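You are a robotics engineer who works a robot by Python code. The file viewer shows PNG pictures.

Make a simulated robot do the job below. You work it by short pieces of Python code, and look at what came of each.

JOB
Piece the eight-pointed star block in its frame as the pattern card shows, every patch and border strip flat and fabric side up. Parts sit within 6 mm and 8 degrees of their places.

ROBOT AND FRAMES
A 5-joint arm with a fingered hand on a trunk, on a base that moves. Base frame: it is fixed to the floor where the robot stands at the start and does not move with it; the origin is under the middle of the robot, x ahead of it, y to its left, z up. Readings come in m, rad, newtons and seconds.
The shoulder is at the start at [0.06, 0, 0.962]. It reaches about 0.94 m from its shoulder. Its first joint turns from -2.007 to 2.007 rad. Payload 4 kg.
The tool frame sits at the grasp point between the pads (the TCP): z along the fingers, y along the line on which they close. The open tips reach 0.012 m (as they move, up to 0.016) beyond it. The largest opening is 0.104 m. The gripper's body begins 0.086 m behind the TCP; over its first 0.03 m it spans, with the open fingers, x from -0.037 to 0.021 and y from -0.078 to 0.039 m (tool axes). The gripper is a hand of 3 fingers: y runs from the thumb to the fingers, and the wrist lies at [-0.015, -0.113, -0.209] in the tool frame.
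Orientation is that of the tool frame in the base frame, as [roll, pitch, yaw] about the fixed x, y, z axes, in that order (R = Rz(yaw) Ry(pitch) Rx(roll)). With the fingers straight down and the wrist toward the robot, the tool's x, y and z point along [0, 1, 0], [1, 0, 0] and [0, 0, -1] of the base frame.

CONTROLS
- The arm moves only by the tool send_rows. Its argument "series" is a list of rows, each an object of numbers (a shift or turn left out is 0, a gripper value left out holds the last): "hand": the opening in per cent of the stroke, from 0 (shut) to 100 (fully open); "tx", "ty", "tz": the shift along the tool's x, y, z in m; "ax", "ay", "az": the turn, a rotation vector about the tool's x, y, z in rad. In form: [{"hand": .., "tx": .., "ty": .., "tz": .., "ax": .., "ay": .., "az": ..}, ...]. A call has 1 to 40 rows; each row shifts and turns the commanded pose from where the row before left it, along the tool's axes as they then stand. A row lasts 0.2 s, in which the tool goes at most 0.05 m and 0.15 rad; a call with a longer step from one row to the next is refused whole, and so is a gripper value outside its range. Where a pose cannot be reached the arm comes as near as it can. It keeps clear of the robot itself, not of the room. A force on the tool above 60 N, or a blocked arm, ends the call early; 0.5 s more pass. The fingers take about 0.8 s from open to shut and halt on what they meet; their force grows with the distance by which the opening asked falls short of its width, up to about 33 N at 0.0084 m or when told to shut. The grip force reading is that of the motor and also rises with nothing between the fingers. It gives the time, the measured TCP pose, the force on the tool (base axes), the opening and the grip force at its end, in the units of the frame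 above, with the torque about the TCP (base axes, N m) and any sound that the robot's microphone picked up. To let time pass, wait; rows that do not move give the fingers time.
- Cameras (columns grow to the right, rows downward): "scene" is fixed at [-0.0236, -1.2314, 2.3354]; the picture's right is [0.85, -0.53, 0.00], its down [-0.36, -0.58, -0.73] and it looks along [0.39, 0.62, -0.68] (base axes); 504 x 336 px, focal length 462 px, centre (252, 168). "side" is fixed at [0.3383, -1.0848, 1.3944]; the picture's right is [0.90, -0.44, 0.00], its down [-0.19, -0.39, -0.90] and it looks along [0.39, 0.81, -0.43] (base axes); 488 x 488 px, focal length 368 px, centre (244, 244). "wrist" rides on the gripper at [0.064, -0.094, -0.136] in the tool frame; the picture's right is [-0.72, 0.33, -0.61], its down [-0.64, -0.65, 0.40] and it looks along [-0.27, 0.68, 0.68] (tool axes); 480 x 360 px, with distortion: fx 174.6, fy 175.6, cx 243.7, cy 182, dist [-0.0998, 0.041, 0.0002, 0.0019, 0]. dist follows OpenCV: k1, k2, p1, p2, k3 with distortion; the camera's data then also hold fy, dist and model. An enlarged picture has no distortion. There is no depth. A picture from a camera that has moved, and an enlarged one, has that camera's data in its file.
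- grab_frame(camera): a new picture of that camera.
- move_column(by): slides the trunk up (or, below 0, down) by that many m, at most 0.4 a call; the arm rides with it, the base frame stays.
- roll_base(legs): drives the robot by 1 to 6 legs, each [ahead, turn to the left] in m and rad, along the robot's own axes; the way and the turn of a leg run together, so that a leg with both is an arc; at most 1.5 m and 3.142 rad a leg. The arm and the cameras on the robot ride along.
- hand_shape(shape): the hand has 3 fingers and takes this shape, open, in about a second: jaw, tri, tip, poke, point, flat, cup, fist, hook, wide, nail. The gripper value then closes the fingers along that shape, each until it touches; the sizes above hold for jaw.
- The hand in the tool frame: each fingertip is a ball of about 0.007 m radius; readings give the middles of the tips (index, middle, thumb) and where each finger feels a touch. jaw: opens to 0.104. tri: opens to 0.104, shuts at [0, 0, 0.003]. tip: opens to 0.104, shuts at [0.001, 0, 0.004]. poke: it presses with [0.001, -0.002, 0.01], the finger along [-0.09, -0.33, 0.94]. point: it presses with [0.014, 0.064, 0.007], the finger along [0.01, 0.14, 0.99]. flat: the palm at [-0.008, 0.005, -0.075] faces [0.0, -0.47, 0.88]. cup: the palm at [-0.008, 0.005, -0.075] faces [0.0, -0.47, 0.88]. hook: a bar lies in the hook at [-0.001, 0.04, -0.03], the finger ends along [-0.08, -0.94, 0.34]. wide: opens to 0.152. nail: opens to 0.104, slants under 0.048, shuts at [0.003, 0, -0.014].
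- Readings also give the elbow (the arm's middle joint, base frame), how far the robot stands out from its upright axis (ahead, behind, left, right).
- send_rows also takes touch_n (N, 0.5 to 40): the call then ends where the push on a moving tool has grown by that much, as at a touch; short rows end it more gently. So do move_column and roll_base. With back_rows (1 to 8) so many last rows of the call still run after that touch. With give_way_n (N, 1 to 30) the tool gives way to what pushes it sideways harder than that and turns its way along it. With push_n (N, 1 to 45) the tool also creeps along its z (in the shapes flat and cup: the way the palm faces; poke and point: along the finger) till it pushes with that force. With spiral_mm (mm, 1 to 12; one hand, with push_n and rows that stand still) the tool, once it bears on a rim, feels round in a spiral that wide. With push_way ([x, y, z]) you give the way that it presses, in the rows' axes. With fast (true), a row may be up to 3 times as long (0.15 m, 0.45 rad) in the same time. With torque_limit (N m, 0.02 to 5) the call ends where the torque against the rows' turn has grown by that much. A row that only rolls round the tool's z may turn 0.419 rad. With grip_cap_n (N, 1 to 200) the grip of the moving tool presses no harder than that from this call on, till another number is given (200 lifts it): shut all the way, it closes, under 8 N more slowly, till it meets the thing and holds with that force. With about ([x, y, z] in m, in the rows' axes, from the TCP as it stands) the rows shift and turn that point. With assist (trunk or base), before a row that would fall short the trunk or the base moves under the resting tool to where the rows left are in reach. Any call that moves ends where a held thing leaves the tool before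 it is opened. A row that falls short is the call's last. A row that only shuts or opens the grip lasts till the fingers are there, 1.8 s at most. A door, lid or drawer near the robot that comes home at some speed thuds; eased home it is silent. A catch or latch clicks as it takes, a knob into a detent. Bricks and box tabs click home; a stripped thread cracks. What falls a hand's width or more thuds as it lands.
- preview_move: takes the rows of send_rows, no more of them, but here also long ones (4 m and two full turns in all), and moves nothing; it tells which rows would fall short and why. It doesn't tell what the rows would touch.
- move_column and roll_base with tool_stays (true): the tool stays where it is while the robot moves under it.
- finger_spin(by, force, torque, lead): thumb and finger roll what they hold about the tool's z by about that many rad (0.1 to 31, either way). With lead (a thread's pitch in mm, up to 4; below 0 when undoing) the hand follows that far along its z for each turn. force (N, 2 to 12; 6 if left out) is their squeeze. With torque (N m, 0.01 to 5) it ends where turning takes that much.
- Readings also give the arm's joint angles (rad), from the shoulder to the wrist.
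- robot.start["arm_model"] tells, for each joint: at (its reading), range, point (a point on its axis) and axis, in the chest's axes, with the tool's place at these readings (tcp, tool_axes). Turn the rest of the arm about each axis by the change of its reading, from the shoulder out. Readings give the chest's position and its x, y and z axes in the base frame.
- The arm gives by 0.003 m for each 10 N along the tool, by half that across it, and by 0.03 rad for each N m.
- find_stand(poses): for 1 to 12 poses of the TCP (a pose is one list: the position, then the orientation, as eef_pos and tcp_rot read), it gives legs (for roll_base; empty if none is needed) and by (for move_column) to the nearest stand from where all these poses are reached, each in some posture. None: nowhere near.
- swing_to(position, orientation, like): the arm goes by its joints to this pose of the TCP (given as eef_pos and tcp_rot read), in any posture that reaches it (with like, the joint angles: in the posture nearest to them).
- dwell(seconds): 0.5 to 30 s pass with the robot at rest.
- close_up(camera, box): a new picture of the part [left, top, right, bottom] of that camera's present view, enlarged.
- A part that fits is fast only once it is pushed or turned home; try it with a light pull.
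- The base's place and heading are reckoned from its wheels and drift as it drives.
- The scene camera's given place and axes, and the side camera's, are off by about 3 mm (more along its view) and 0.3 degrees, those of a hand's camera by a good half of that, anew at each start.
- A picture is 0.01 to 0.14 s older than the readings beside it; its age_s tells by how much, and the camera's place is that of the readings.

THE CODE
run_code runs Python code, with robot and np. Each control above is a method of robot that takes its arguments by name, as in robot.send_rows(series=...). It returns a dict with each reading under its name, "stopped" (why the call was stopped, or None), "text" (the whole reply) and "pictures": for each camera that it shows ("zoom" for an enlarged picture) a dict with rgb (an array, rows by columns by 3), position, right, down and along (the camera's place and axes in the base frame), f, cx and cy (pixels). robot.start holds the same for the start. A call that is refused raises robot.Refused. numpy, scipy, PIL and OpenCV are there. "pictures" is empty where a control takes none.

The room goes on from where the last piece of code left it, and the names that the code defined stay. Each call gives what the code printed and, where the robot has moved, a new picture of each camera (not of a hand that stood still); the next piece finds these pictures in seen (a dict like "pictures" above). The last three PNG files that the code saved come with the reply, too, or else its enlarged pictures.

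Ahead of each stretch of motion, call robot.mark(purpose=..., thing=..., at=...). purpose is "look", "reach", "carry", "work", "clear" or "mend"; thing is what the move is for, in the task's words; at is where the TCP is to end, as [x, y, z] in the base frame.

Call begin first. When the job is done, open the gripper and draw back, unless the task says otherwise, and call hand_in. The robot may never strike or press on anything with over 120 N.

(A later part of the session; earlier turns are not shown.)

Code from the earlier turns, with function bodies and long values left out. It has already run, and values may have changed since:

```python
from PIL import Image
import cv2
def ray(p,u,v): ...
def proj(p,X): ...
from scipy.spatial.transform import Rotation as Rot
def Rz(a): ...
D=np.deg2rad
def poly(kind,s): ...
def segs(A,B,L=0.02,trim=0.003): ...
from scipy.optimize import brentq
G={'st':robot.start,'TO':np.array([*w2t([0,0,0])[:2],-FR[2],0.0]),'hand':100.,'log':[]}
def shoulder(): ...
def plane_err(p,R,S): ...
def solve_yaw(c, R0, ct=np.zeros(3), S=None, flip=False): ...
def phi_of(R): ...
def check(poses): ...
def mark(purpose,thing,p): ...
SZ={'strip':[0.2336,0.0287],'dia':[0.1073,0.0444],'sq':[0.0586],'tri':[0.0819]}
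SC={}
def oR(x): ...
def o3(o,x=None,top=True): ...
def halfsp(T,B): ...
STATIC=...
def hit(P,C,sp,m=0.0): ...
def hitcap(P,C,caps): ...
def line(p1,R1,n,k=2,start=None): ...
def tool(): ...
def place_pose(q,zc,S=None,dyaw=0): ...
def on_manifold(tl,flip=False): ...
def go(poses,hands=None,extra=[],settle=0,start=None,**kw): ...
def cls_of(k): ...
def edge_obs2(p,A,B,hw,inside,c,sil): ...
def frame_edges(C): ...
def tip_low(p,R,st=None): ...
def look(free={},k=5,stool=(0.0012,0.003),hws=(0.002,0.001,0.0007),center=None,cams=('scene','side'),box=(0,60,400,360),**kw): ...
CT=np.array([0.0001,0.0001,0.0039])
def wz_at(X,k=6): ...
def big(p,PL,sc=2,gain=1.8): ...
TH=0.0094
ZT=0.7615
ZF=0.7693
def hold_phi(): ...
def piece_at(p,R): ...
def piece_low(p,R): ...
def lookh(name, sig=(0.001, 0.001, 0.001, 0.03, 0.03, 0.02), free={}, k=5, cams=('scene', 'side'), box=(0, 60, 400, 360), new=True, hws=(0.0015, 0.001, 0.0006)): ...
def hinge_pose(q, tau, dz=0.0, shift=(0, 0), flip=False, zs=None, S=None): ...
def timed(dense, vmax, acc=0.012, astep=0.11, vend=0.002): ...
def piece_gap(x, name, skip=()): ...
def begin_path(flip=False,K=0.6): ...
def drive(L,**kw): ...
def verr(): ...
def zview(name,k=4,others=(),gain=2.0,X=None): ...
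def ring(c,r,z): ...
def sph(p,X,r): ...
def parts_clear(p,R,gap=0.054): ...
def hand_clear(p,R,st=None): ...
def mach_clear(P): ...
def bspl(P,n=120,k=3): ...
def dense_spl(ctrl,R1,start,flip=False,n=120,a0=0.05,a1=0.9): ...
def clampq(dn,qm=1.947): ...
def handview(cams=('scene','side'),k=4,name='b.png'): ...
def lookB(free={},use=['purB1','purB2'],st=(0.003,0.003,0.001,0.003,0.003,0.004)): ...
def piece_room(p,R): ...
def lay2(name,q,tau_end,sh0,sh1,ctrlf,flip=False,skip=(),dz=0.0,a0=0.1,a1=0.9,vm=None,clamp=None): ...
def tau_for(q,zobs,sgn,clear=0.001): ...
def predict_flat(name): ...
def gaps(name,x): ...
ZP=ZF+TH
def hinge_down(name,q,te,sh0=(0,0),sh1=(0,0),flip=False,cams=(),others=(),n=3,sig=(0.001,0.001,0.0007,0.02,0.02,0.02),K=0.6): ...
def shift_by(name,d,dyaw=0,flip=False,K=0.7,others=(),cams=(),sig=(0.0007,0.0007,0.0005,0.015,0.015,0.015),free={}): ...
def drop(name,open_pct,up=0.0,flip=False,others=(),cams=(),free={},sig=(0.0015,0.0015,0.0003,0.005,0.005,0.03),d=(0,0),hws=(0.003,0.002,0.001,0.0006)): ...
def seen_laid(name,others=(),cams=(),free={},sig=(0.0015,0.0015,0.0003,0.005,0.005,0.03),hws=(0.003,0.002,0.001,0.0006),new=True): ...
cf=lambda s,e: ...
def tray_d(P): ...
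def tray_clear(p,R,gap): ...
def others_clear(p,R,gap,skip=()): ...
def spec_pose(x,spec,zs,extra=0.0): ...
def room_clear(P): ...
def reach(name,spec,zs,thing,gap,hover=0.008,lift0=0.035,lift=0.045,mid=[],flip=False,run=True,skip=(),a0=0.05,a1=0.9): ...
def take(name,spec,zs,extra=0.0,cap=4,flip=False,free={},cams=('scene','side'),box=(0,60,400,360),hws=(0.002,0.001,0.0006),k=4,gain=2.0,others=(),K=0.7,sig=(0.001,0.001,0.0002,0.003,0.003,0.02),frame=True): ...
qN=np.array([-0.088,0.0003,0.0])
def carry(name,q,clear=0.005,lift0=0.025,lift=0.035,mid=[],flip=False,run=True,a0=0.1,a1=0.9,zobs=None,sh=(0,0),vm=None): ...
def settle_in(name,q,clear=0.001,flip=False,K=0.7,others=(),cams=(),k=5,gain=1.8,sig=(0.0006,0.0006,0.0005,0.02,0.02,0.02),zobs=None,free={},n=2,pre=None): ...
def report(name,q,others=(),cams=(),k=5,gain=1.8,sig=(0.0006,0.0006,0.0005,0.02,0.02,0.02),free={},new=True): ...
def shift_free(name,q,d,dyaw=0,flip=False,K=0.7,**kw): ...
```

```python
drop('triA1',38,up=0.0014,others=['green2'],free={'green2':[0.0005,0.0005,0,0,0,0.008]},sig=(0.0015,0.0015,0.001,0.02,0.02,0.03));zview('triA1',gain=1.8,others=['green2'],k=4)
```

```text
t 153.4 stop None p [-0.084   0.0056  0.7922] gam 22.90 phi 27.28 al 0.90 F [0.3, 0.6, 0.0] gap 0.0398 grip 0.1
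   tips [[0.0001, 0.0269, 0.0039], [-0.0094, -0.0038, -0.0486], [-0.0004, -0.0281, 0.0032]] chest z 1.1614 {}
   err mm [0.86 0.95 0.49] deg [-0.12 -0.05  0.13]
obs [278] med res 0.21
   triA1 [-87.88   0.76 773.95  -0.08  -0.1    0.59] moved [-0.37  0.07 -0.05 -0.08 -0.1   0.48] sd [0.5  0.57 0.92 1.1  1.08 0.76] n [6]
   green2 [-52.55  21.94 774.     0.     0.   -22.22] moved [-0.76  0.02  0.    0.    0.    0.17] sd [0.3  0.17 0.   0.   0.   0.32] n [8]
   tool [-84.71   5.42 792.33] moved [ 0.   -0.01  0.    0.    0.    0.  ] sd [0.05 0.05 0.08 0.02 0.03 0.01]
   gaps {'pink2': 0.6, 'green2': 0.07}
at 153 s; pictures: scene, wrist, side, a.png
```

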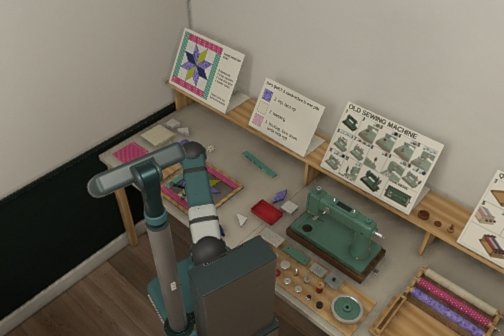

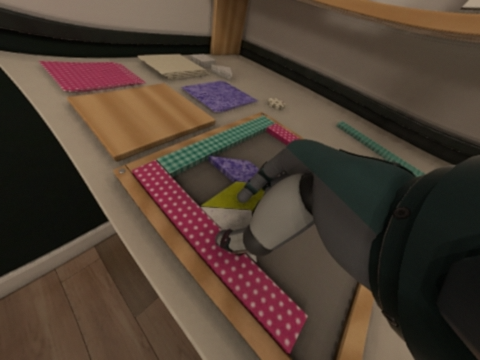

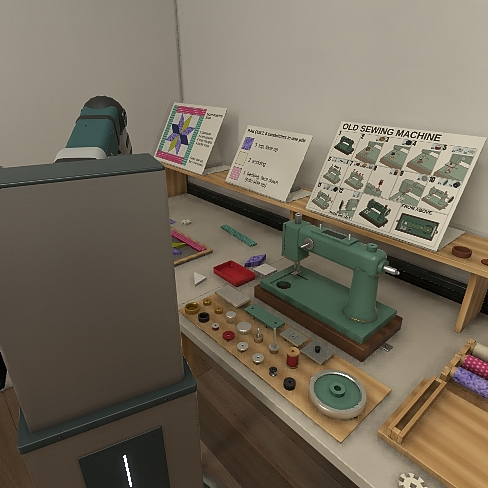

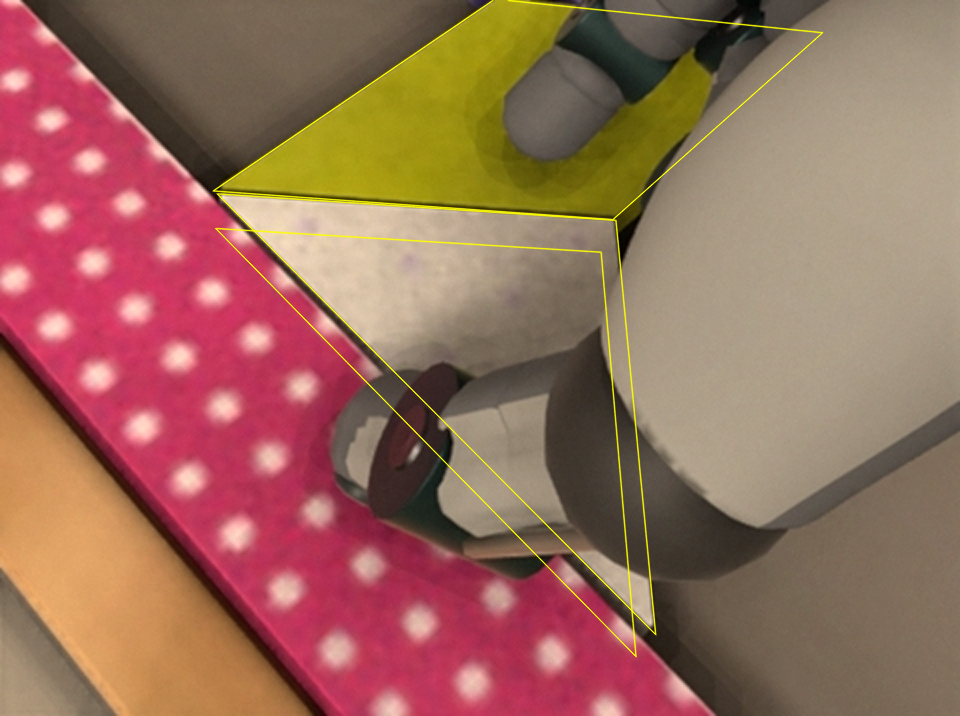

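```python
SC['green2']['x'][:2]=[-0.0520,0.0219];SC['green2']['x'][5]=D(-22.35)
SQ1=(np.array([0.0015,-0.009]),0.0)
reach('sqA1',SQ1,ZT+TH,'white square patch',0.067,hover=0.015,skip=('sqA2',),lift=0.04)
look({'sqA1':[0.001,0.001,0,0,0,0.02]},center=SC['sqA1']['x'][:3]);verr()
def tray_line(z=0.783):
    P=[];
    for c,a in(((0.1315,-0.281),0),((0.063,-0.281),90),((0.063,-0.393),180),((0.1315,-0.393),270)): P+=[[c[0]+0.008*np.cos(D(a+t)),c[1]+0.008*np.sin(D(a+t)),z] for t in(0,30,60,90)]
    return np.array(P)
z=wz_at(SC['sqA1']['x'][:3]+[-0.02,0,0],k=3.5);Image.fromarray(big(z,[o3(SC['sqA1']),o3(SC['sqA1'],top=False),tray_line()],sc=2,gain=1.5)).save('a.png')
```

```text
n 18 bad [] q_end [ 1.1368  1.0224  1.6675 -0.203   0.192 ] wrist dist 0.458 0.522
clear [0.0561 0.0592 0.0276 0.0146 0.1327 0.081 ] tray 0.0061 pieces (0.0118, 'green2')
t 157.5 stop None p [ 0.1893 -0.4035  0.7995] gam 0.99 phi 6.30 al -0.20 F [-0.2, 0.2, 0.2] gap 0.0673 grip 0.1
   tips [[-0.0001, 0.0408, 0.0033], [-0.0098, -0.0052, -0.0473], [0.0001, -0.0417, 0.0034]] chest z 1.1614 {}
   err mm [2.82 2.89 1.94] deg [-0.37 -0.21  0.65]
obs [46, 0, 15] med res 0.19
   sqA1 [ 184.92 -396.73  775.6     0.      0.      0.24] moved [-0.1   0.1   0.    0.    0.   -0.11] sd [0.18 0.25 0.   0.   0.   0.41] n [4, 0, 15]
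   tool [ 188.34 -402.75  799.87] moved [-0.95  0.74  0.37  0.26 -0.16 -0.12] sd [0.36 0.12 0.49 0.11 0.14 0.05]
   vision-aim [1.86 3.63 2.31] [-0.1  -0.37  0.53]
at 158 s; pictures: scene, wrist, side, b.png, a.png
```

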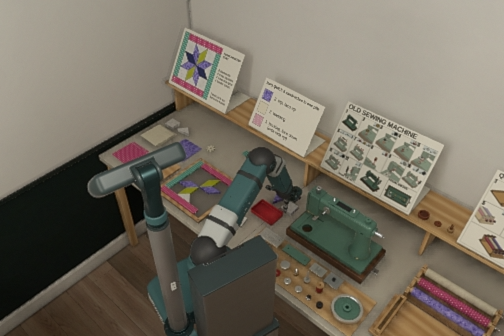

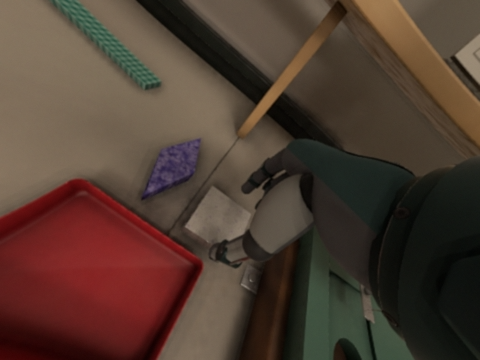

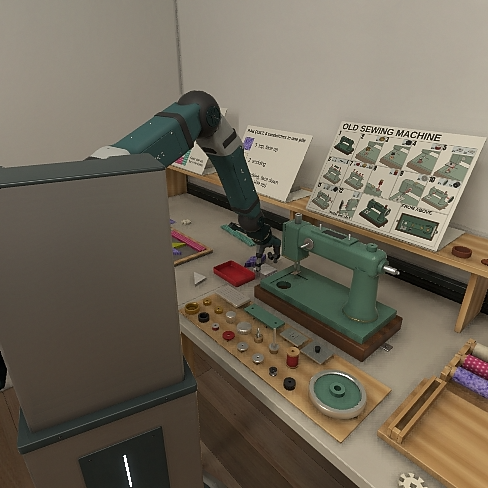

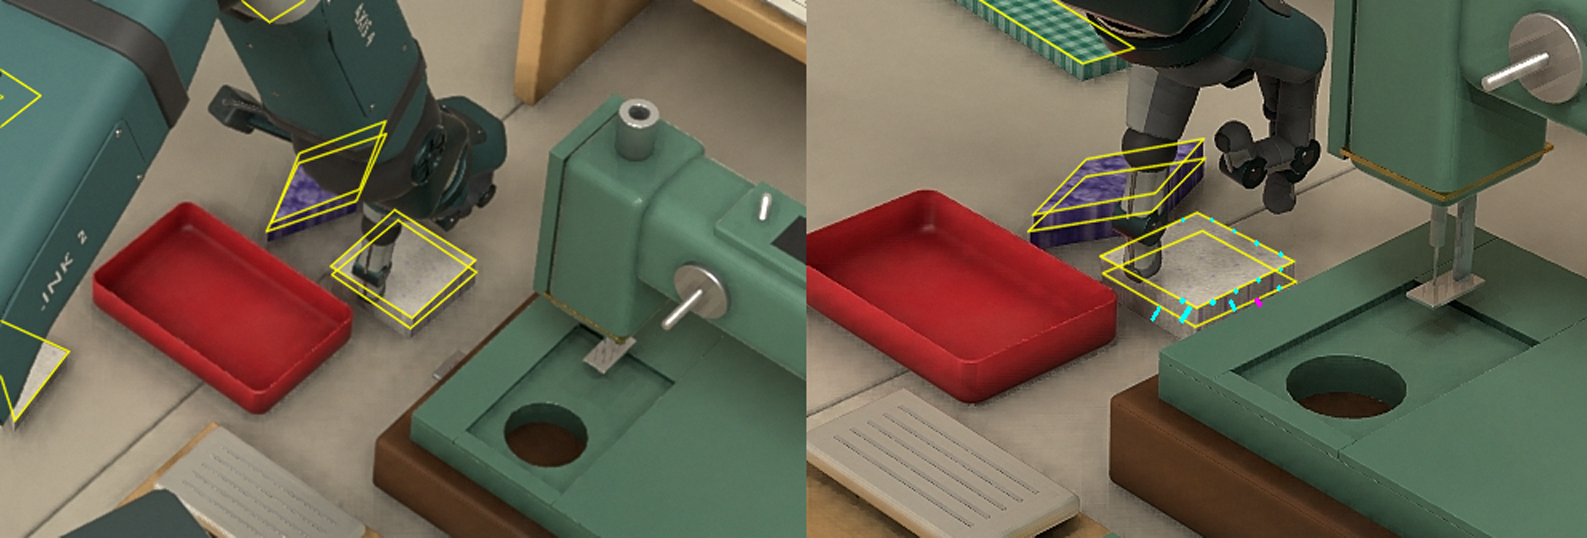

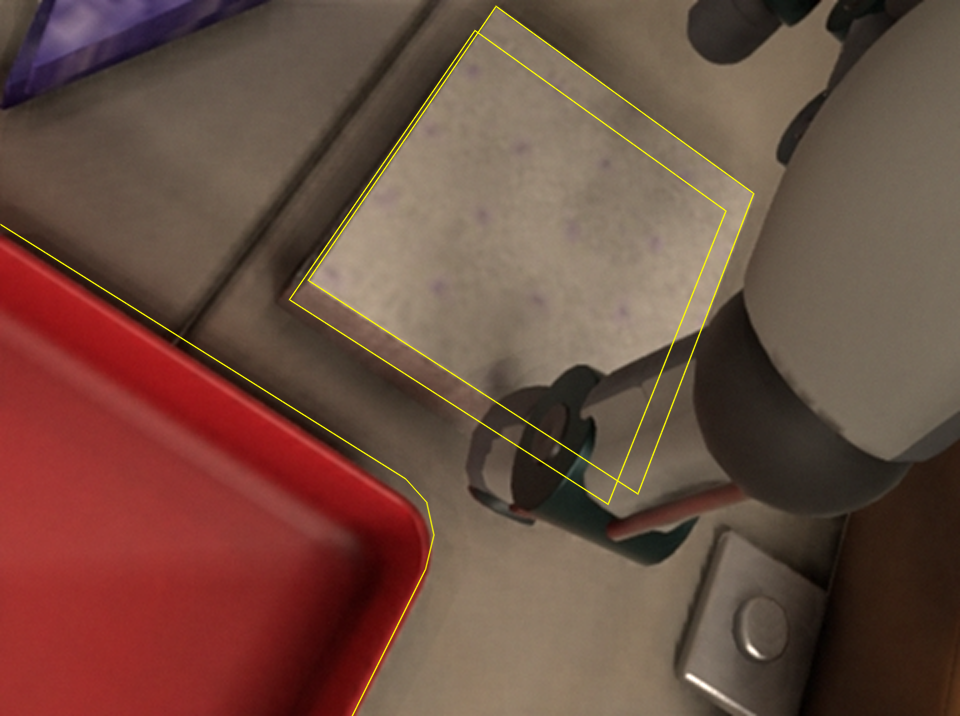

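```python
SQ1=(np.array([0.0012,-0.0085]),0.0)
take('sqA1',SQ1,ZT+TH,extra=-0.0003,gain=1.5,k=3.5,K=0.8)
```

```text
t 159.3 stop None p [ 0.1883 -0.4076  0.7826] gam 0.27 phi 6.70 al 0.03 F [0.4, 0.4, 0.5] gap 0.0564 grip 3.9
   tips [[0.0003, 0.0351, 0.0035], [-0.0081, -0.0047, -0.0491], [-0.0002, -0.0357, 0.0026]] chest z 1.1614 {'touch': [[0.0003, 0.0287, 0.0043], None, [-0.0004, -0.0287, 0.0028]]}
   err mm [ 2.23 -1.78  0.34] deg [-0.1   0.03  0.04]
obs [31, 0, 11] med res 0.16
   sqA1 [ 185.97 -396.35  775.66    0.01   -0.05   -0.05] moved [ 1.18  0.38  0.06  0.01 -0.05 -0.28] sd [0.32 0.35 0.19 0.17 0.16 0.61] n [2, 0, 11]
   tool [ 186.88 -406.1   783.28] moved [-0.14  0.   -0.06  0.04 -0.02 -0.03] sd [0.27 0.11 0.31 0.09 0.1  0.06]
   vision-aim [ 0.83 -0.31  1.02] [ 0.12 -0.1  -0.04]
   in hand [ 8.77 -0.89  8.74] hold_phi 6.9 tips above its bottom [2.  1.8] pinch in piece [ 1.  -9.2  3.8] 0.2
at 159 s; pictures: scene, wrist, side, b.png, a.png
```

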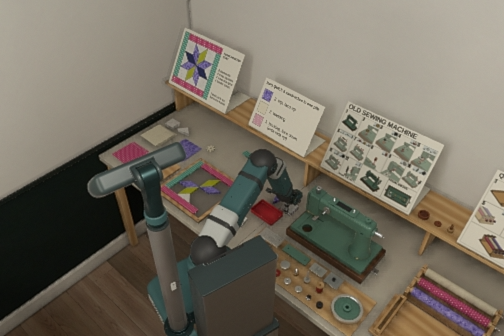

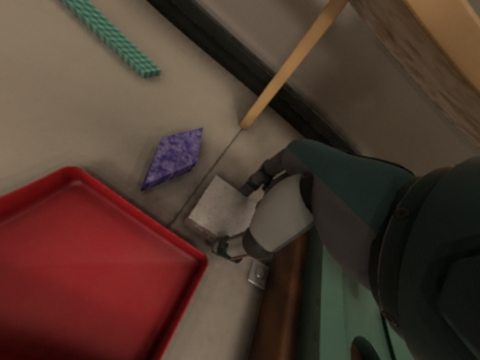

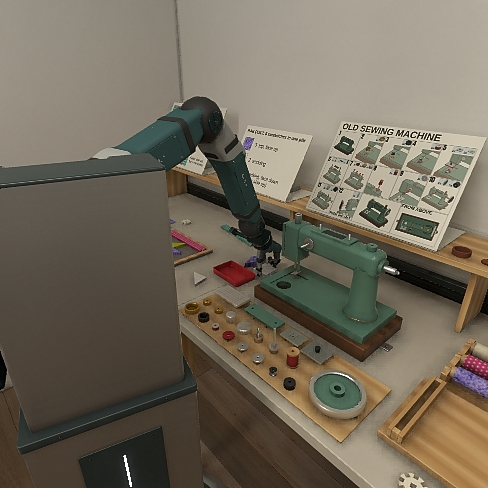

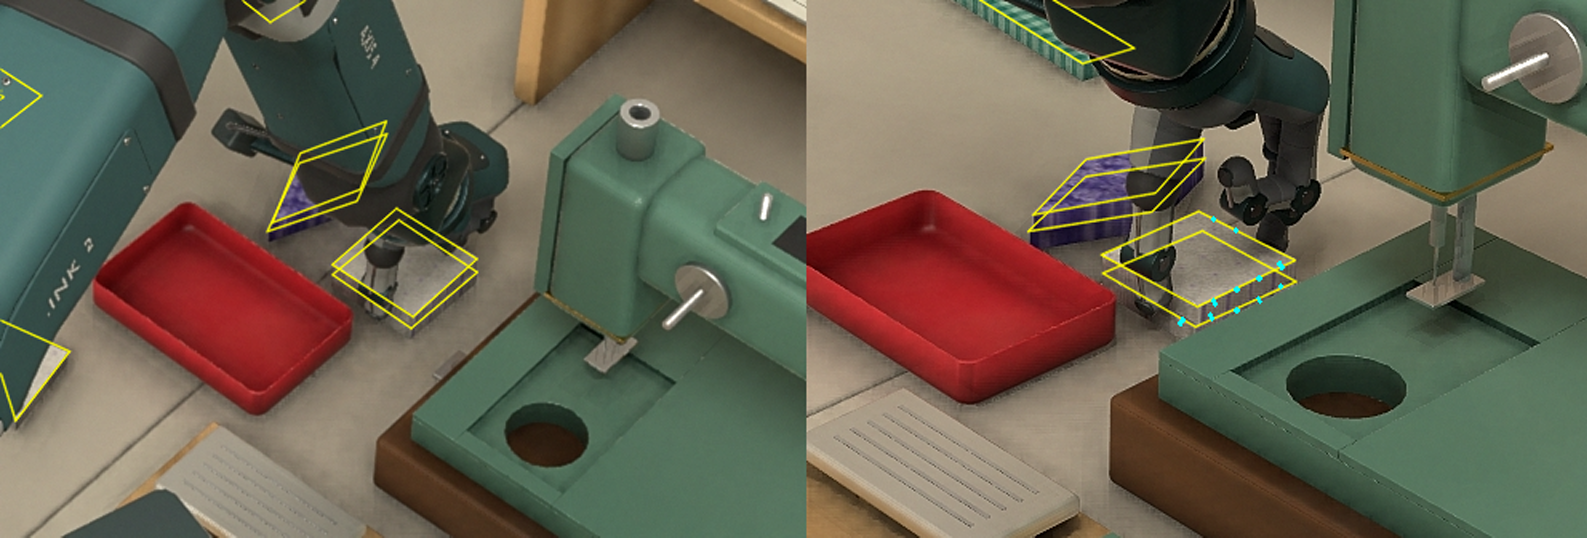

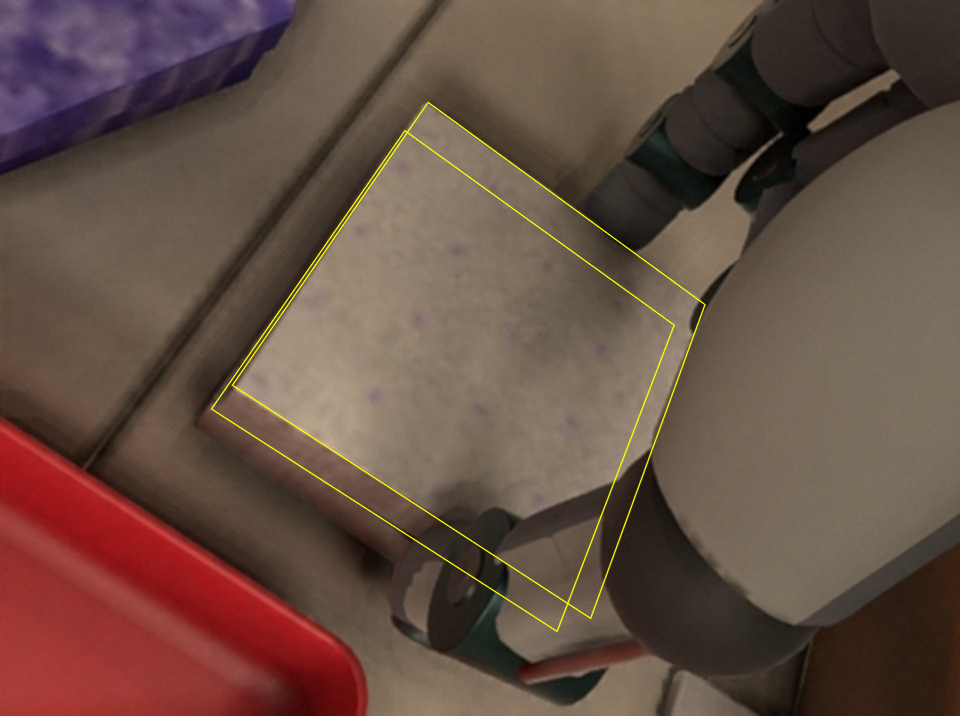

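```python
qS=np.array([0.0726,-0.0712,0.0]);print(gaps('sqA1',np.r_[qS[:2],ZF+TH/2,0,0,0]))
s0=begin_path();mark('carry',G['thing'],hinge_pose(qS,D(25))[0])
go(line(*solve_yaw(s0[0]+[0.0005,0.001,0.016],s0[1]),2,start=s0),settle=1)
lookh('sqA1',sig=(0.001,0.001,0.001,0.06,0.03,0.02),cams=('side',),hws=(0.003,0.002,0.001,0.0006));verr();zview('sqA1',gain=1.5,k=3.5)
```

```text
{'pink1': 0.7, 'green1': 0.79, 'purB2': 0.48}
t 160.3 stop None p [ 0.1865 -0.4073  0.7978] gam 0.26 phi 6.70 al -0.09 F [0.0, 0.4, 0.6] gap 0.0552 grip 4.1
   tips [[0.0003, 0.0351, 0.0035], [-0.0089, -0.0031, -0.0544], [-0.0002, -0.0357, 0.0026]] chest z 1.1614 {'touch': [[0.0009, 0.0288, 0.0036], None, [0.0, -0.0287, 0.0045]]}
   err mm [-0.58 -2.36 -1.07] deg [-0.17 -0.03  0.04]
obs [43, 12] med res 0.22
   sqA1 [ 184.76 -396.57  790.69   -0.59   -0.06    1.22] moved [ 0.02 -0.15  0.15 -0.57  0.08  1.26] sd [0.36 0.68 0.37 0.88 0.41 0.68] n [6, 12]
   tool [ 185.63 -406.17  798.17] moved [-0.02  0.   -0.    0.01 -0.   -0.  ] sd [0.19 0.09 0.2  0.05 0.05 0.04]
   reading-vision [ 0.85 -1.18 -0.37] in hand [ 8.63 -0.86  8.57] change [-0.14  0.04 -0.16] [ 0.23 -0.58 -1.24] hold_phi 7.5 
   tips low [0.7878 0.7875] piece low [0.7857 0.7857 0.7863 0.7863]
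   vision-aim [-1.43 -1.19 -0.71] [ 0.02 -0.13 -0.02]
at 160 s; pictures: scene, wrist, side, b.png, a.png
```

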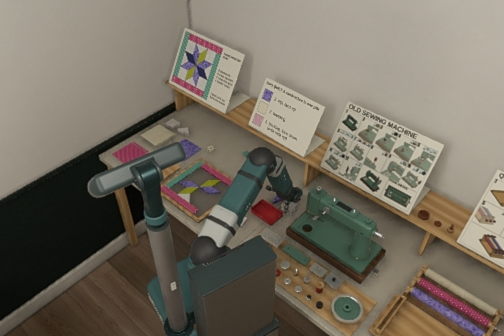

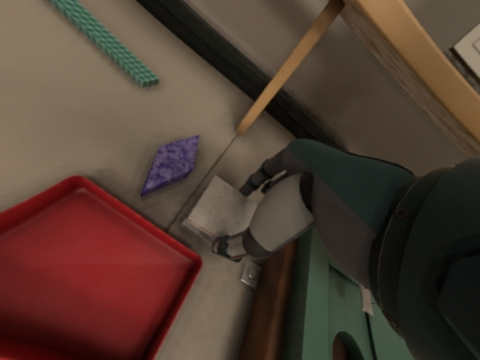

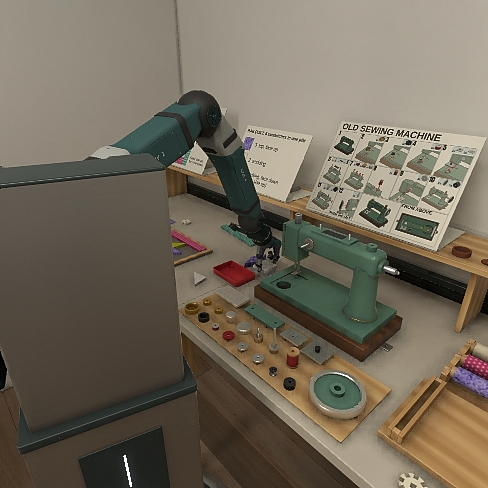

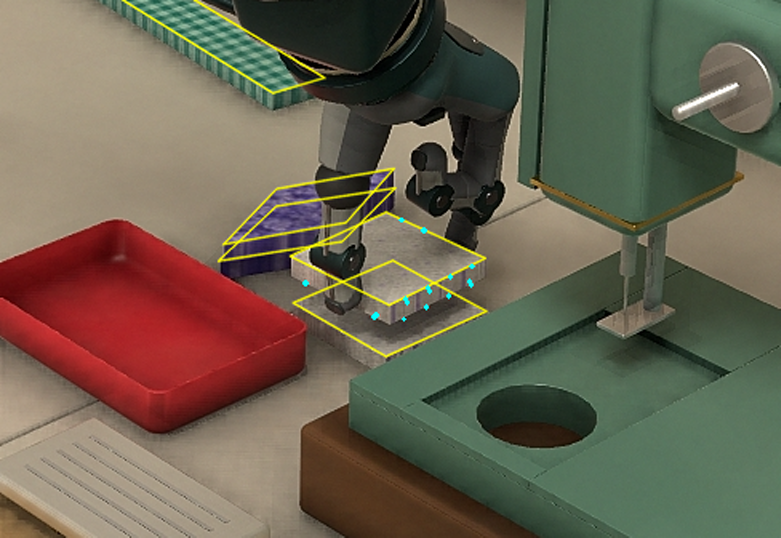

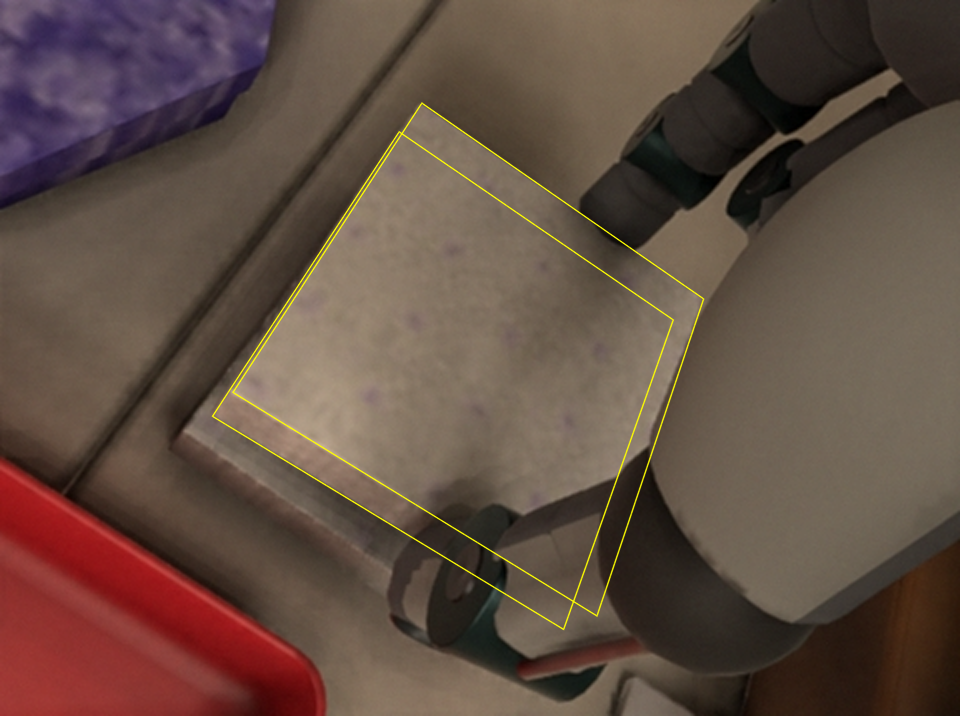

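```python
sh=np.array([-0.005,-0.0205])
cf=lambda s,e:[s+[-0.002,0.005,0.02],s+[-0.02,0.05,0.04],e+[0.01,-0.04,0.045],e+[0,0,0.025]]
poses=lay2('sqA1',qS,D(45),sh,sh,cf,dz=0.004,skip=('sqA2',))
print(min(tray_clear(*x,0.056) for x in poses),min(others_clear(*x,0.056,('sqA1','sqA2')) for x in poses))
mark('carry',G['thing'],hinge_pose(qS,D(30))[0]);go(poses,settle=1)
report('sqA1',qS,others=['green1','purB2'],k=3.5,sig=(0.001,0.001,0.001,0.03,0.03,0.02),cams=('side',))
```

```text
tilt 30.8 gap on the way (np.float64(0.005400657203128656), 'purB2') on the arc (np.float64(0.0055079220429535836), 'purB2') room 0.0511
n 13 bad [] q_end [ 0.6468  1.1085  1.7225 -0.5629  0.8873] wrist dist 0.477 0.518
clear [0.0597 0.0598 0.0281 0.0151 0.1335 0.0813] tips end [0.7841 0.7836]
0.013832539265454705 (0.0033, 'purB2')
t 163.4 stop None p [ 0.0691 -0.1097  0.794 ] gam -0.90 phi 36.04 al 0.12 F [0.2, 0.3, -0.3] gap 0.0551 grip 3.4
   tips [[0.0004, 0.0342, 0.0044], [-0.0089, -0.0031, -0.0544], [0.0008, -0.0345, 0.0033]] chest z 1.1614 {'touch': [[-0.0003, 0.0285, 0.0043], None, [0.0008, -0.0287, 0.004]]}
   err mm [0.93 0.48 0.29] deg [-0.43  0.13  0.17]
obs [307, 4] med res 0.21
   sqA1 [ 67.04 -98.17 792.22  28.68   0.04   0.22] moved [ 0.2  -0.18  0.04 -0.08  0.34  0.01] sd [0.54 0.75 0.51 1.21 0.68 0.95] n [4, 4]
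   tool [  67.53 -110.04  793.98] moved [-0.  0. -0.  0. -0. -0.] sd [0.06 0.07 0.07 0.01 0.02 0.02]
   reading-vision [1.52 0.3  0.02] in hand [ 8.52 -0.65  8.43] change [-0.11  0.21 -0.14] [ 0.31 -0.09  0.12] hold_phi 7.6 
   tips low [0.7836 0.784 ] piece low [0.8021 0.8021 0.7741 0.7741]
   vision-aim [-0.59  0.17  0.27] [-0.22  0.11  0.27]
   would lie at [ 67.01 -92.34   0.22] target [ 72.6 -71.2   0. ] {'purB2': -5.08}
at 163 s; pictures: scene, wrist, side, b.png, a.png
```

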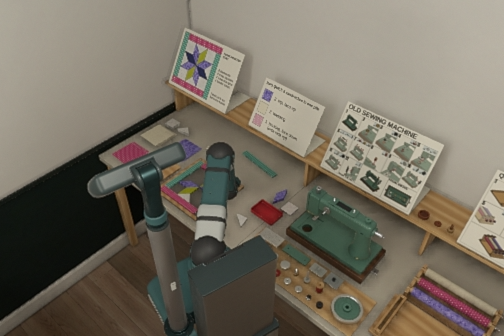

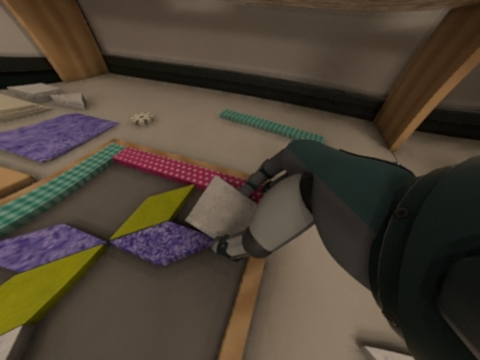

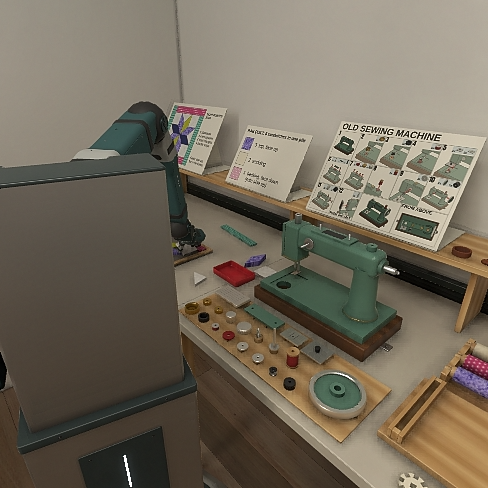

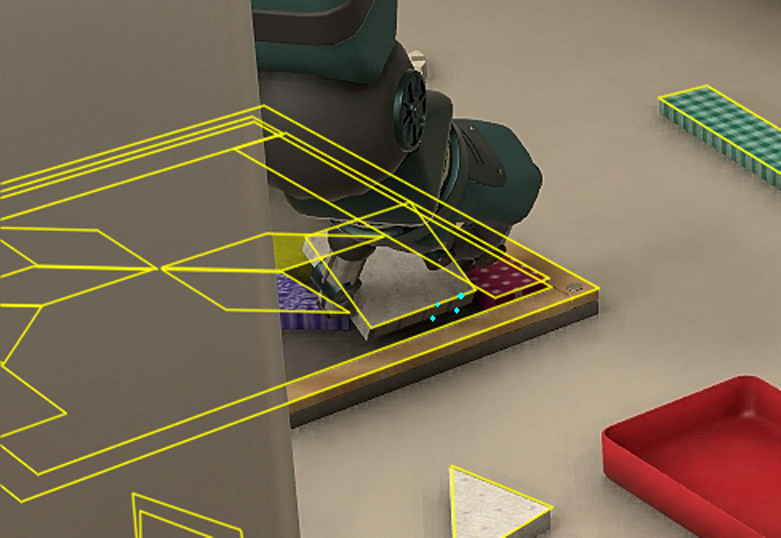

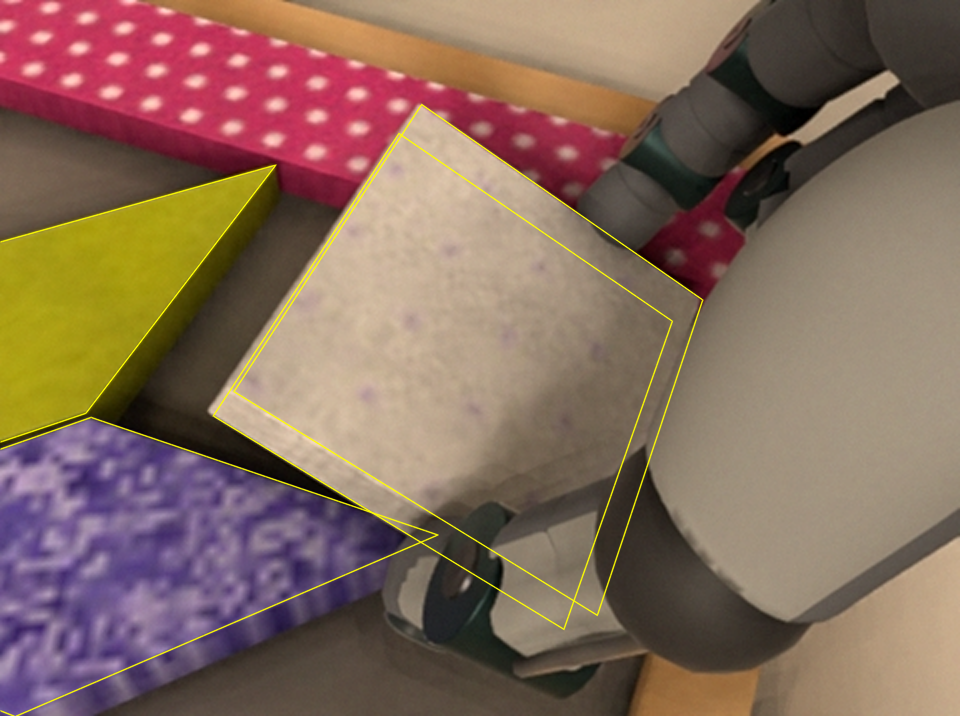

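```python
def _g2(p,SCn,use,hw,caps,frame=True,seg=0.014,minc=1.5):
    C=p['position'];sps={k:halfsp(o3(o),o3(o,top=False)) for k,o in SCn.items()};cand=[]
    for k in use:
        o=SCn[k];Pl=poly(o['kind'],SZ[o['kind']]);Ro=oR(o['x']);N=sps[k][0];fine=k in G.get('fine',()) and p['cam']=='wrist'
        for i in range(len(Pl)):
            a,b=Pl[i],Pl[(i+1)%len(Pl)];mid=Ro@[*(a+b)/2,0]+o['x'][:3];v=C-mid;v/=np.linalg.norm(v);f=N[2+i]@v
            for z,wgt in((TH/2,1.0 if f<0 else 0.7),(-TH/2,0.8)):
                if z<0 and f<0.0: continue
                if z>0 and 0<f<0.15:
                    # a side face seen edge-on: use the top edge only where the bottom one is hidden
                    m_=(Ro@[*(a+b)/2,-TH/2]+o['x'][:3])[None]
                    if not any(hit(m_+[0,0,0.0003],C,sp,-0.0001)[0] for kk,sp in sps.items() if kk!=k): continue
                A=np.array([*a,z]);B=np.array([*b,z]);ins=-N[2+i]*0.003
                if z<0 and f>=0.15: ins=N[0]*0.003
                for t0,t1 in segs(A,B,(0.007 if fine else seg)*(1.6 if o['kind']=='strip' else 1),0.002):
                    la,lb=A+(B-A)*t0,A+(B-A)*t1;cand.append((k,la,lb,Ro@la+o['x'][:3],Ro@lb+o['x'][:3],wgt*(0.8 if fine else 1),ins,z<0 or f<0))
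    if frame:
        for A,B,wgt,ins in frame_edges(C):
            for t0,t1 in segs(A,B,0.025,0.001): la,lb=A+(B-A)*t0,A+(B-A)*t1;cand.append((None,la,lb,la,lb,wgt,ins,True))
    if not cand: return []
    P=np.array([[c[3],(c[3]+c[4])/2,c[4]] for c in cand]).reshape(-1,3);own=np.repeat([str(c[0]) for c in cand],3)
    bad=hitcap(P,C,caps)|((P-C)@p['along']<0.03)
    for k,sp in sps.items():
        bad|=hit(P+[0,0,0.0003],C,sp,-0.0001)&(own!=k)&(own!='None')
        bad|=hit(P,C,sp,0.0012)&(own=='None')
    for j,sp in enumerate(STATIC): bad|=hit(P+[0,0,0.0003],C,sp,0)&((own!='None')|(j>3))
    bad=bad.reshape(-1,3).any(1);obs=[]
    for c,bd in zip(cand,bad):
        if bd: continue
        mid=(c[3]+c[4])/2;dist=(mid-C)@p['along'];h=max(1.2,hw*p['f']/dist)
        e=edge_obs2(p,c[3],c[4],min(h,25),mid+c[6],cls_of(c[0]),c[7])
        if e is not None and e[2]>minc: obs.append((c[0],(c[1]+c[2])/2,e[0],e[1],c[5]*min(1,e[2]/6)))
    return obs
def zview(name,k=4,others=(),gain=2.0,X=None):
    z=wz_at(SC[name]['x'][:3] if X is None else X,k=k)
    im=big(z,[o3(SC[name]),o3(SC[name],top=False)]+[o3(SC[o]) for o in others],sc=2,gain=gain)
    o=G['obs'][0];w=G['cams'][0]
    if o is not None:
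        for kk,l,m in zip(o[0],o[1],o[2]):
            if kk==name:
                c_,d_=ray(w,*m);u=proj(z,c_+d_*0.2)[0]*2;cv2.circle(im,(int(u[0]),int(u[1])),3,(0,255,255),-1)
    Image.fromarray(im).save('a.png')
G['fine']=('sqA1',)
report('sqA1',qS,others=['green1','purB2'],k=3.5,sig=(0.001,0.001,0.001,0.03,0.03,0.02),new=False)
```

```text
obs [327, 4] med res 0.22
   sqA1 [ 67.1  -97.41 791.93  28.92  -0.38  -0.58] moved [ 0.06  0.76 -0.29  0.24 -0.42 -0.8 ] sd [0.43 0.31 0.48 0.84 0.61 0.44] n [20, 4]
   tool [  67.53 -110.04  793.98] moved [ 0.   -0.01 -0.    0.    0.    0.  ] sd [0.06 0.07 0.07 0.01 0.02 0.02]
   reading-vision [1.52 0.31 0.02] in hand [ 8.97 -0.6   9.12] change [0.45 0.05 0.68] [-0.86  0.25  0.49] hold_phi 7.3 
   tips low [0.7836 0.784 ] piece low [0.8021 0.8017 0.7735 0.7739]
   vision-aim [-0.59  0.17  0.27] [-0.22  0.11  0.27]
   would lie at [ 67.24 -91.5   -0.58] target [ 72.6 -71.2   0. ] {'purB2': -4.97}
at 163 s; pictures: b.png, a.png
```

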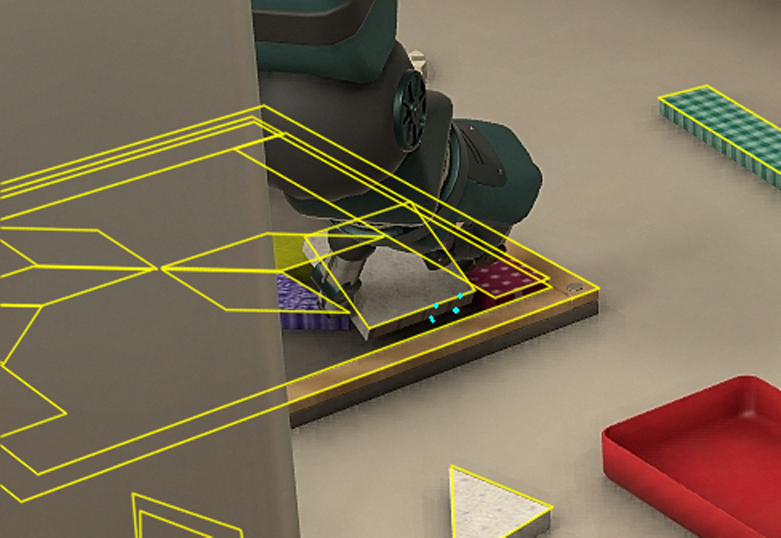

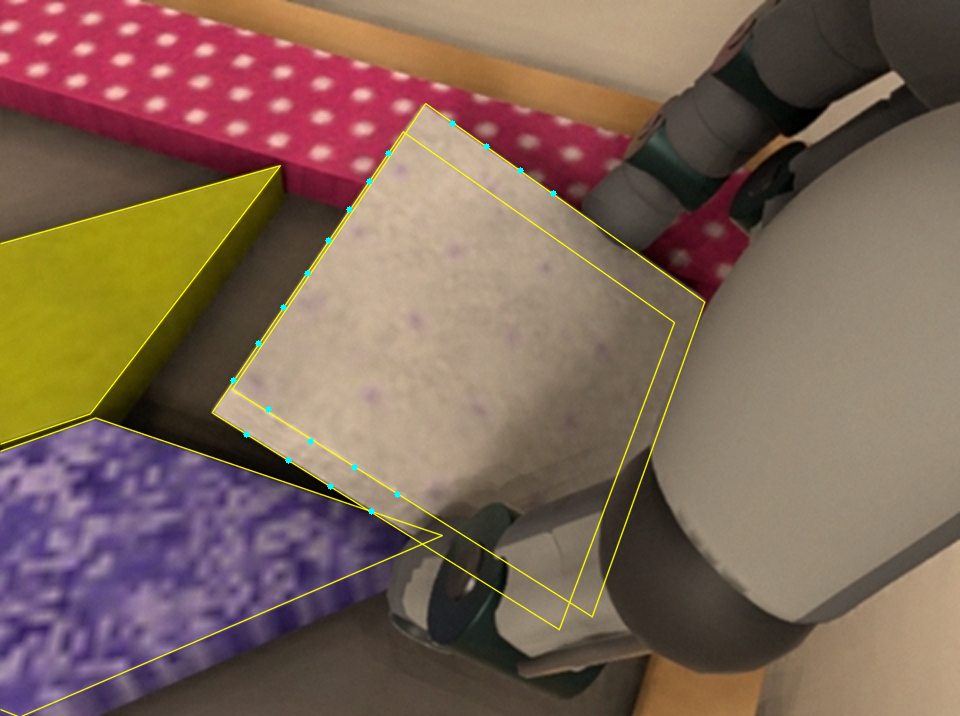

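```python
qS=np.array([0.0733,-0.07135,D(0.1)]);s0=begin_path()
def hp(q,sh,dz):
    t=0.5
    for _ in range(4): t=phi_of(hinge_pose(q,t,dz,sh)[1])-D(hold_phi())
    return hinge_pose(q,t,dz,sh)
A=hp(qS,(0.0006,-0.017),0.003);B=hp(qS,(0.0005,0),0.0014);print(tip_low(*A[:2]),tip_low(*B[:2]),np.rad2deg(B[2][3:]),piece_gap(A[2],'sqA1'),others_clear(*B[:2],0.055,('sqA1',)))
dn=[s0]+line(*A[:2],6,k=1,start=s0)+line(*B[:2],14,k=1,start=A[:2]);poses=timed(dn,0.006);check(poses)
mark('carry',G['thing'],B[0]);go(poses,settle=1)
report('sqA1',qS,others=['green1','purB2'],k=3.5,sig=(0.001,0.001,0.0007,0.03,0.02,0.02),cams=('side',),free={'purB2':[0.0006,0.0006,0,0,0,0.01]})
```

```text
(np.float64(0.7819233117661957), np.float64(0.7821542711847485)) (np.float64(0.7807179440613883), np.float64(0.7809397423155068)) [29.2386 -0.1739  0.1   ] (np.float64(-0.0006106842090594228), 'pink1') (0.0006, 'purB2')
n 5 bad [] q_end [ 0.6281  1.1386  1.6477 -0.5191  0.889 ] wrist dist 0.514 0.526
t 164.9 stop None p [ 0.0755 -0.0897  0.7915] gam 0.06 phi 36.44 al 0.26 F [-1.5, -1.0, 0.1] gap 0.0557 grip 4.2
   tips [[0.0004, 0.0342, 0.0044], [-0.0089, -0.0031, -0.0544], [0.001, -0.036, 0.0031]] chest z 1.1615 {'touch': [[0.0001, 0.0286, 0.004], None, [0.0006, -0.0298, 0.0034]]}
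   err mm [1.17 0.25 0.49] deg [-0.12  0.26  0.13]
obs [308, 2] med res 0.35
   sqA1 [ 72.6  -77.59 789.4   25.27   0.35  -0.25] moved [-1.4  -0.21 -0.33 -3.99  0.72 -0.44] sd [0.39 0.28 0.49 1.2  0.56 0.41] n [20, 2]
   purB2 [ 22.1  -50.82 774.    -0.01   0.01 113.14] moved [ 0.03 -0.17  0.    0.    0.    0.16] sd [0.15 0.19 0.   0.   0.   0.24] n [14, 0]
   tool [ 74.58 -90.03 791.7 ] moved [-0.02 -0.01 -0.    0.   -0.   -0.  ] sd [0.07 0.07 0.07 0.01 0.02 0.02]
   reading-vision [ 0.95  0.28 -0.2 ] in hand [ 8.61 -1.98  9.26] change [-0.36 -1.38  0.14] [ 0.4  -3.99  0.64] hold_phi 11.3 
   tips low [0.7813 0.782 ] piece low [0.7974 0.7978 0.7729 0.7725]
   vision-aim [ 0.23 -0.03  0.68] [0.02 0.11 0.04]
   would lie at [ 72.56 -72.8   -0.25] target [ 73.3  -71.35   0.1 ] {'pink1': 0.62, 'green1': 2.5, 'purB2': 0.15}
at 165 s; pictures: scene, wrist, side, b.png, a.png
```

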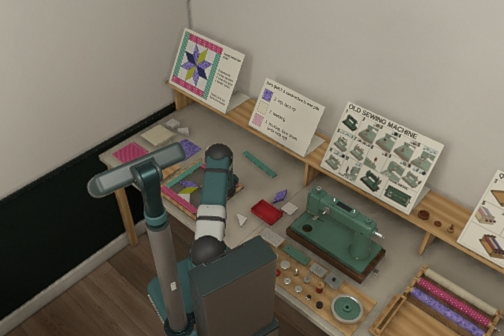

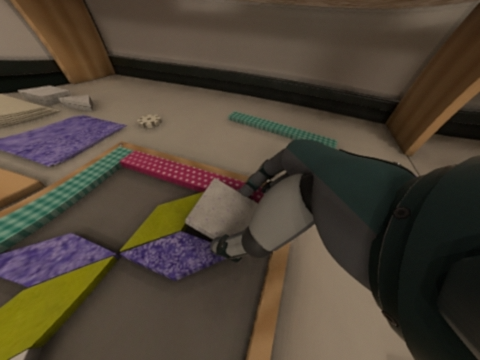

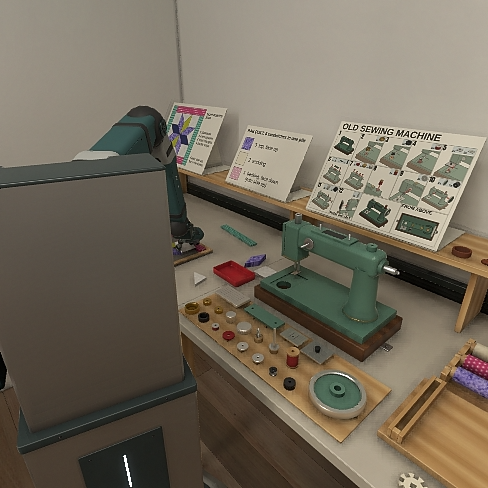

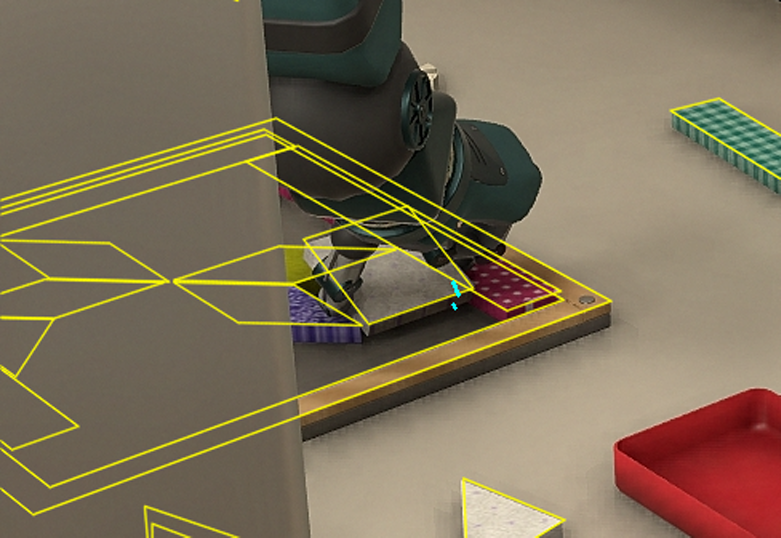

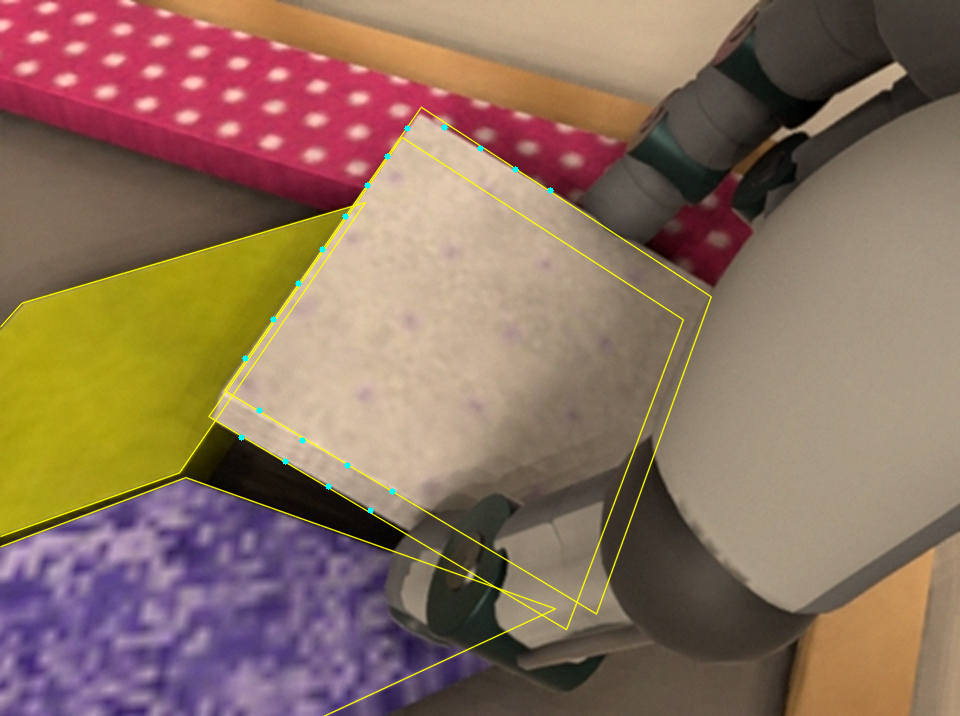

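```python
report('sqA1',qS,others=['green1','purB2'],k=3.5,sig=(0.001,0.001,0.001,0.1,0.03,0.02),new=False,free={'pink1':[0.0005,0.002,0,0,0,0.003],'teal1':[0.0005,0.001,0,0,0,0.005]})
report('sqA1',qS,others=['green1','purB2'],k=3.5,sig=(0.001,0.001,0.001,0.1,0.03,0.02),new=False,free={'pink1':[0.0005,0.002,0,0,0,0.003]})
```

```text
obs [315, 16] med res 0.21
   sqA1 [ 73.03 -77.4  788.87  22.1    0.08  -0.68] moved [ 0.42  0.2  -0.54 -3.17 -0.27 -0.43] sd [0.46 0.3  0.58 1.09 0.64 0.41] n [20, 2]
   pink1 [118.85 -13.98 774.     0.     0.    90.02] moved [ 0.76  1.72  0.    0.    0.   -0.01] sd [0.1  0.1  0.   0.   0.   0.06] n [50, 14]
   teal1 [  15.7   117.54  773.79    0.43    0.03 -179.97] moved [-0.07  0.07  0.    0.    0.    0.19] sd [0.08 0.16 0.   0.   0.   0.1 ] n [56, 0]
   tool [ 74.46 -89.9  791.77] moved [-0.13  0.13  0.07 -0.01 -0.01 -0.01] sd [0.07 0.07 0.08 0.01 0.02 0.02]
   reading-vision [ 1.07  0.15 -0.27] in hand [ 8.31 -1.44  9.78] change [-0.3   0.54  0.53] [-0.47 -3.16  0.24] hold_phi 14.5 
   tips low [0.7814 0.782 ] piece low [0.7954 0.7955 0.7736 0.7735]
   vision-aim [0.1  0.1  0.75] [0.01 0.1  0.03]
   would lie at [ 73.06 -73.49  -0.68] target [ 73.3  -71.35   0.1 ] {'pink1': 0.66, 'green1': 3.17, 'purB2': 0.45}
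obs [315, 16] med res 0.20
   sqA1 [ 73.33 -77.19 788.45  21.58  -0.3   -0.84] moved [ 0.31  0.2  -0.43 -0.52 -0.38 -0.16] sd [0.45 0.3  0.57 1.06 0.63 0.41] n [20, 2]
   pink1 [118.89 -13.94 774.     0.     0.    90.03] moved [0.04 0.04 0.   0.   0.   0.  ] sd [0.1  0.1  0.   0.   0.   0.06] n [50, 14]
   tool [ 74.45 -89.89 791.77] moved [-0.01  0.01 -0.    0.   -0.   -0.  ] sd [0.06 0.07 0.07 0.01 0.02 0.02]
   reading-vision [ 1.08  0.14 -0.27] in hand [ 8.21 -1.12 10.24] change [-0.1   0.32  0.45] [-0.43 -0.52 -0.03] hold_phi 15.0 
   tips low [0.7814 0.782 ] piece low [0.7949 0.7946 0.7732 0.7735]
   vision-aim [0.09 0.11 0.76] [0.01 0.1  0.03]
   would lie at [ 73.44 -73.42  -0.84] target [ 73.3  -71.35   0.1 ] {'pink1': 0.23, 'green1': 3.02, 'purB2': 0.76}
at 165 s; pictures: b.png, a.png
```

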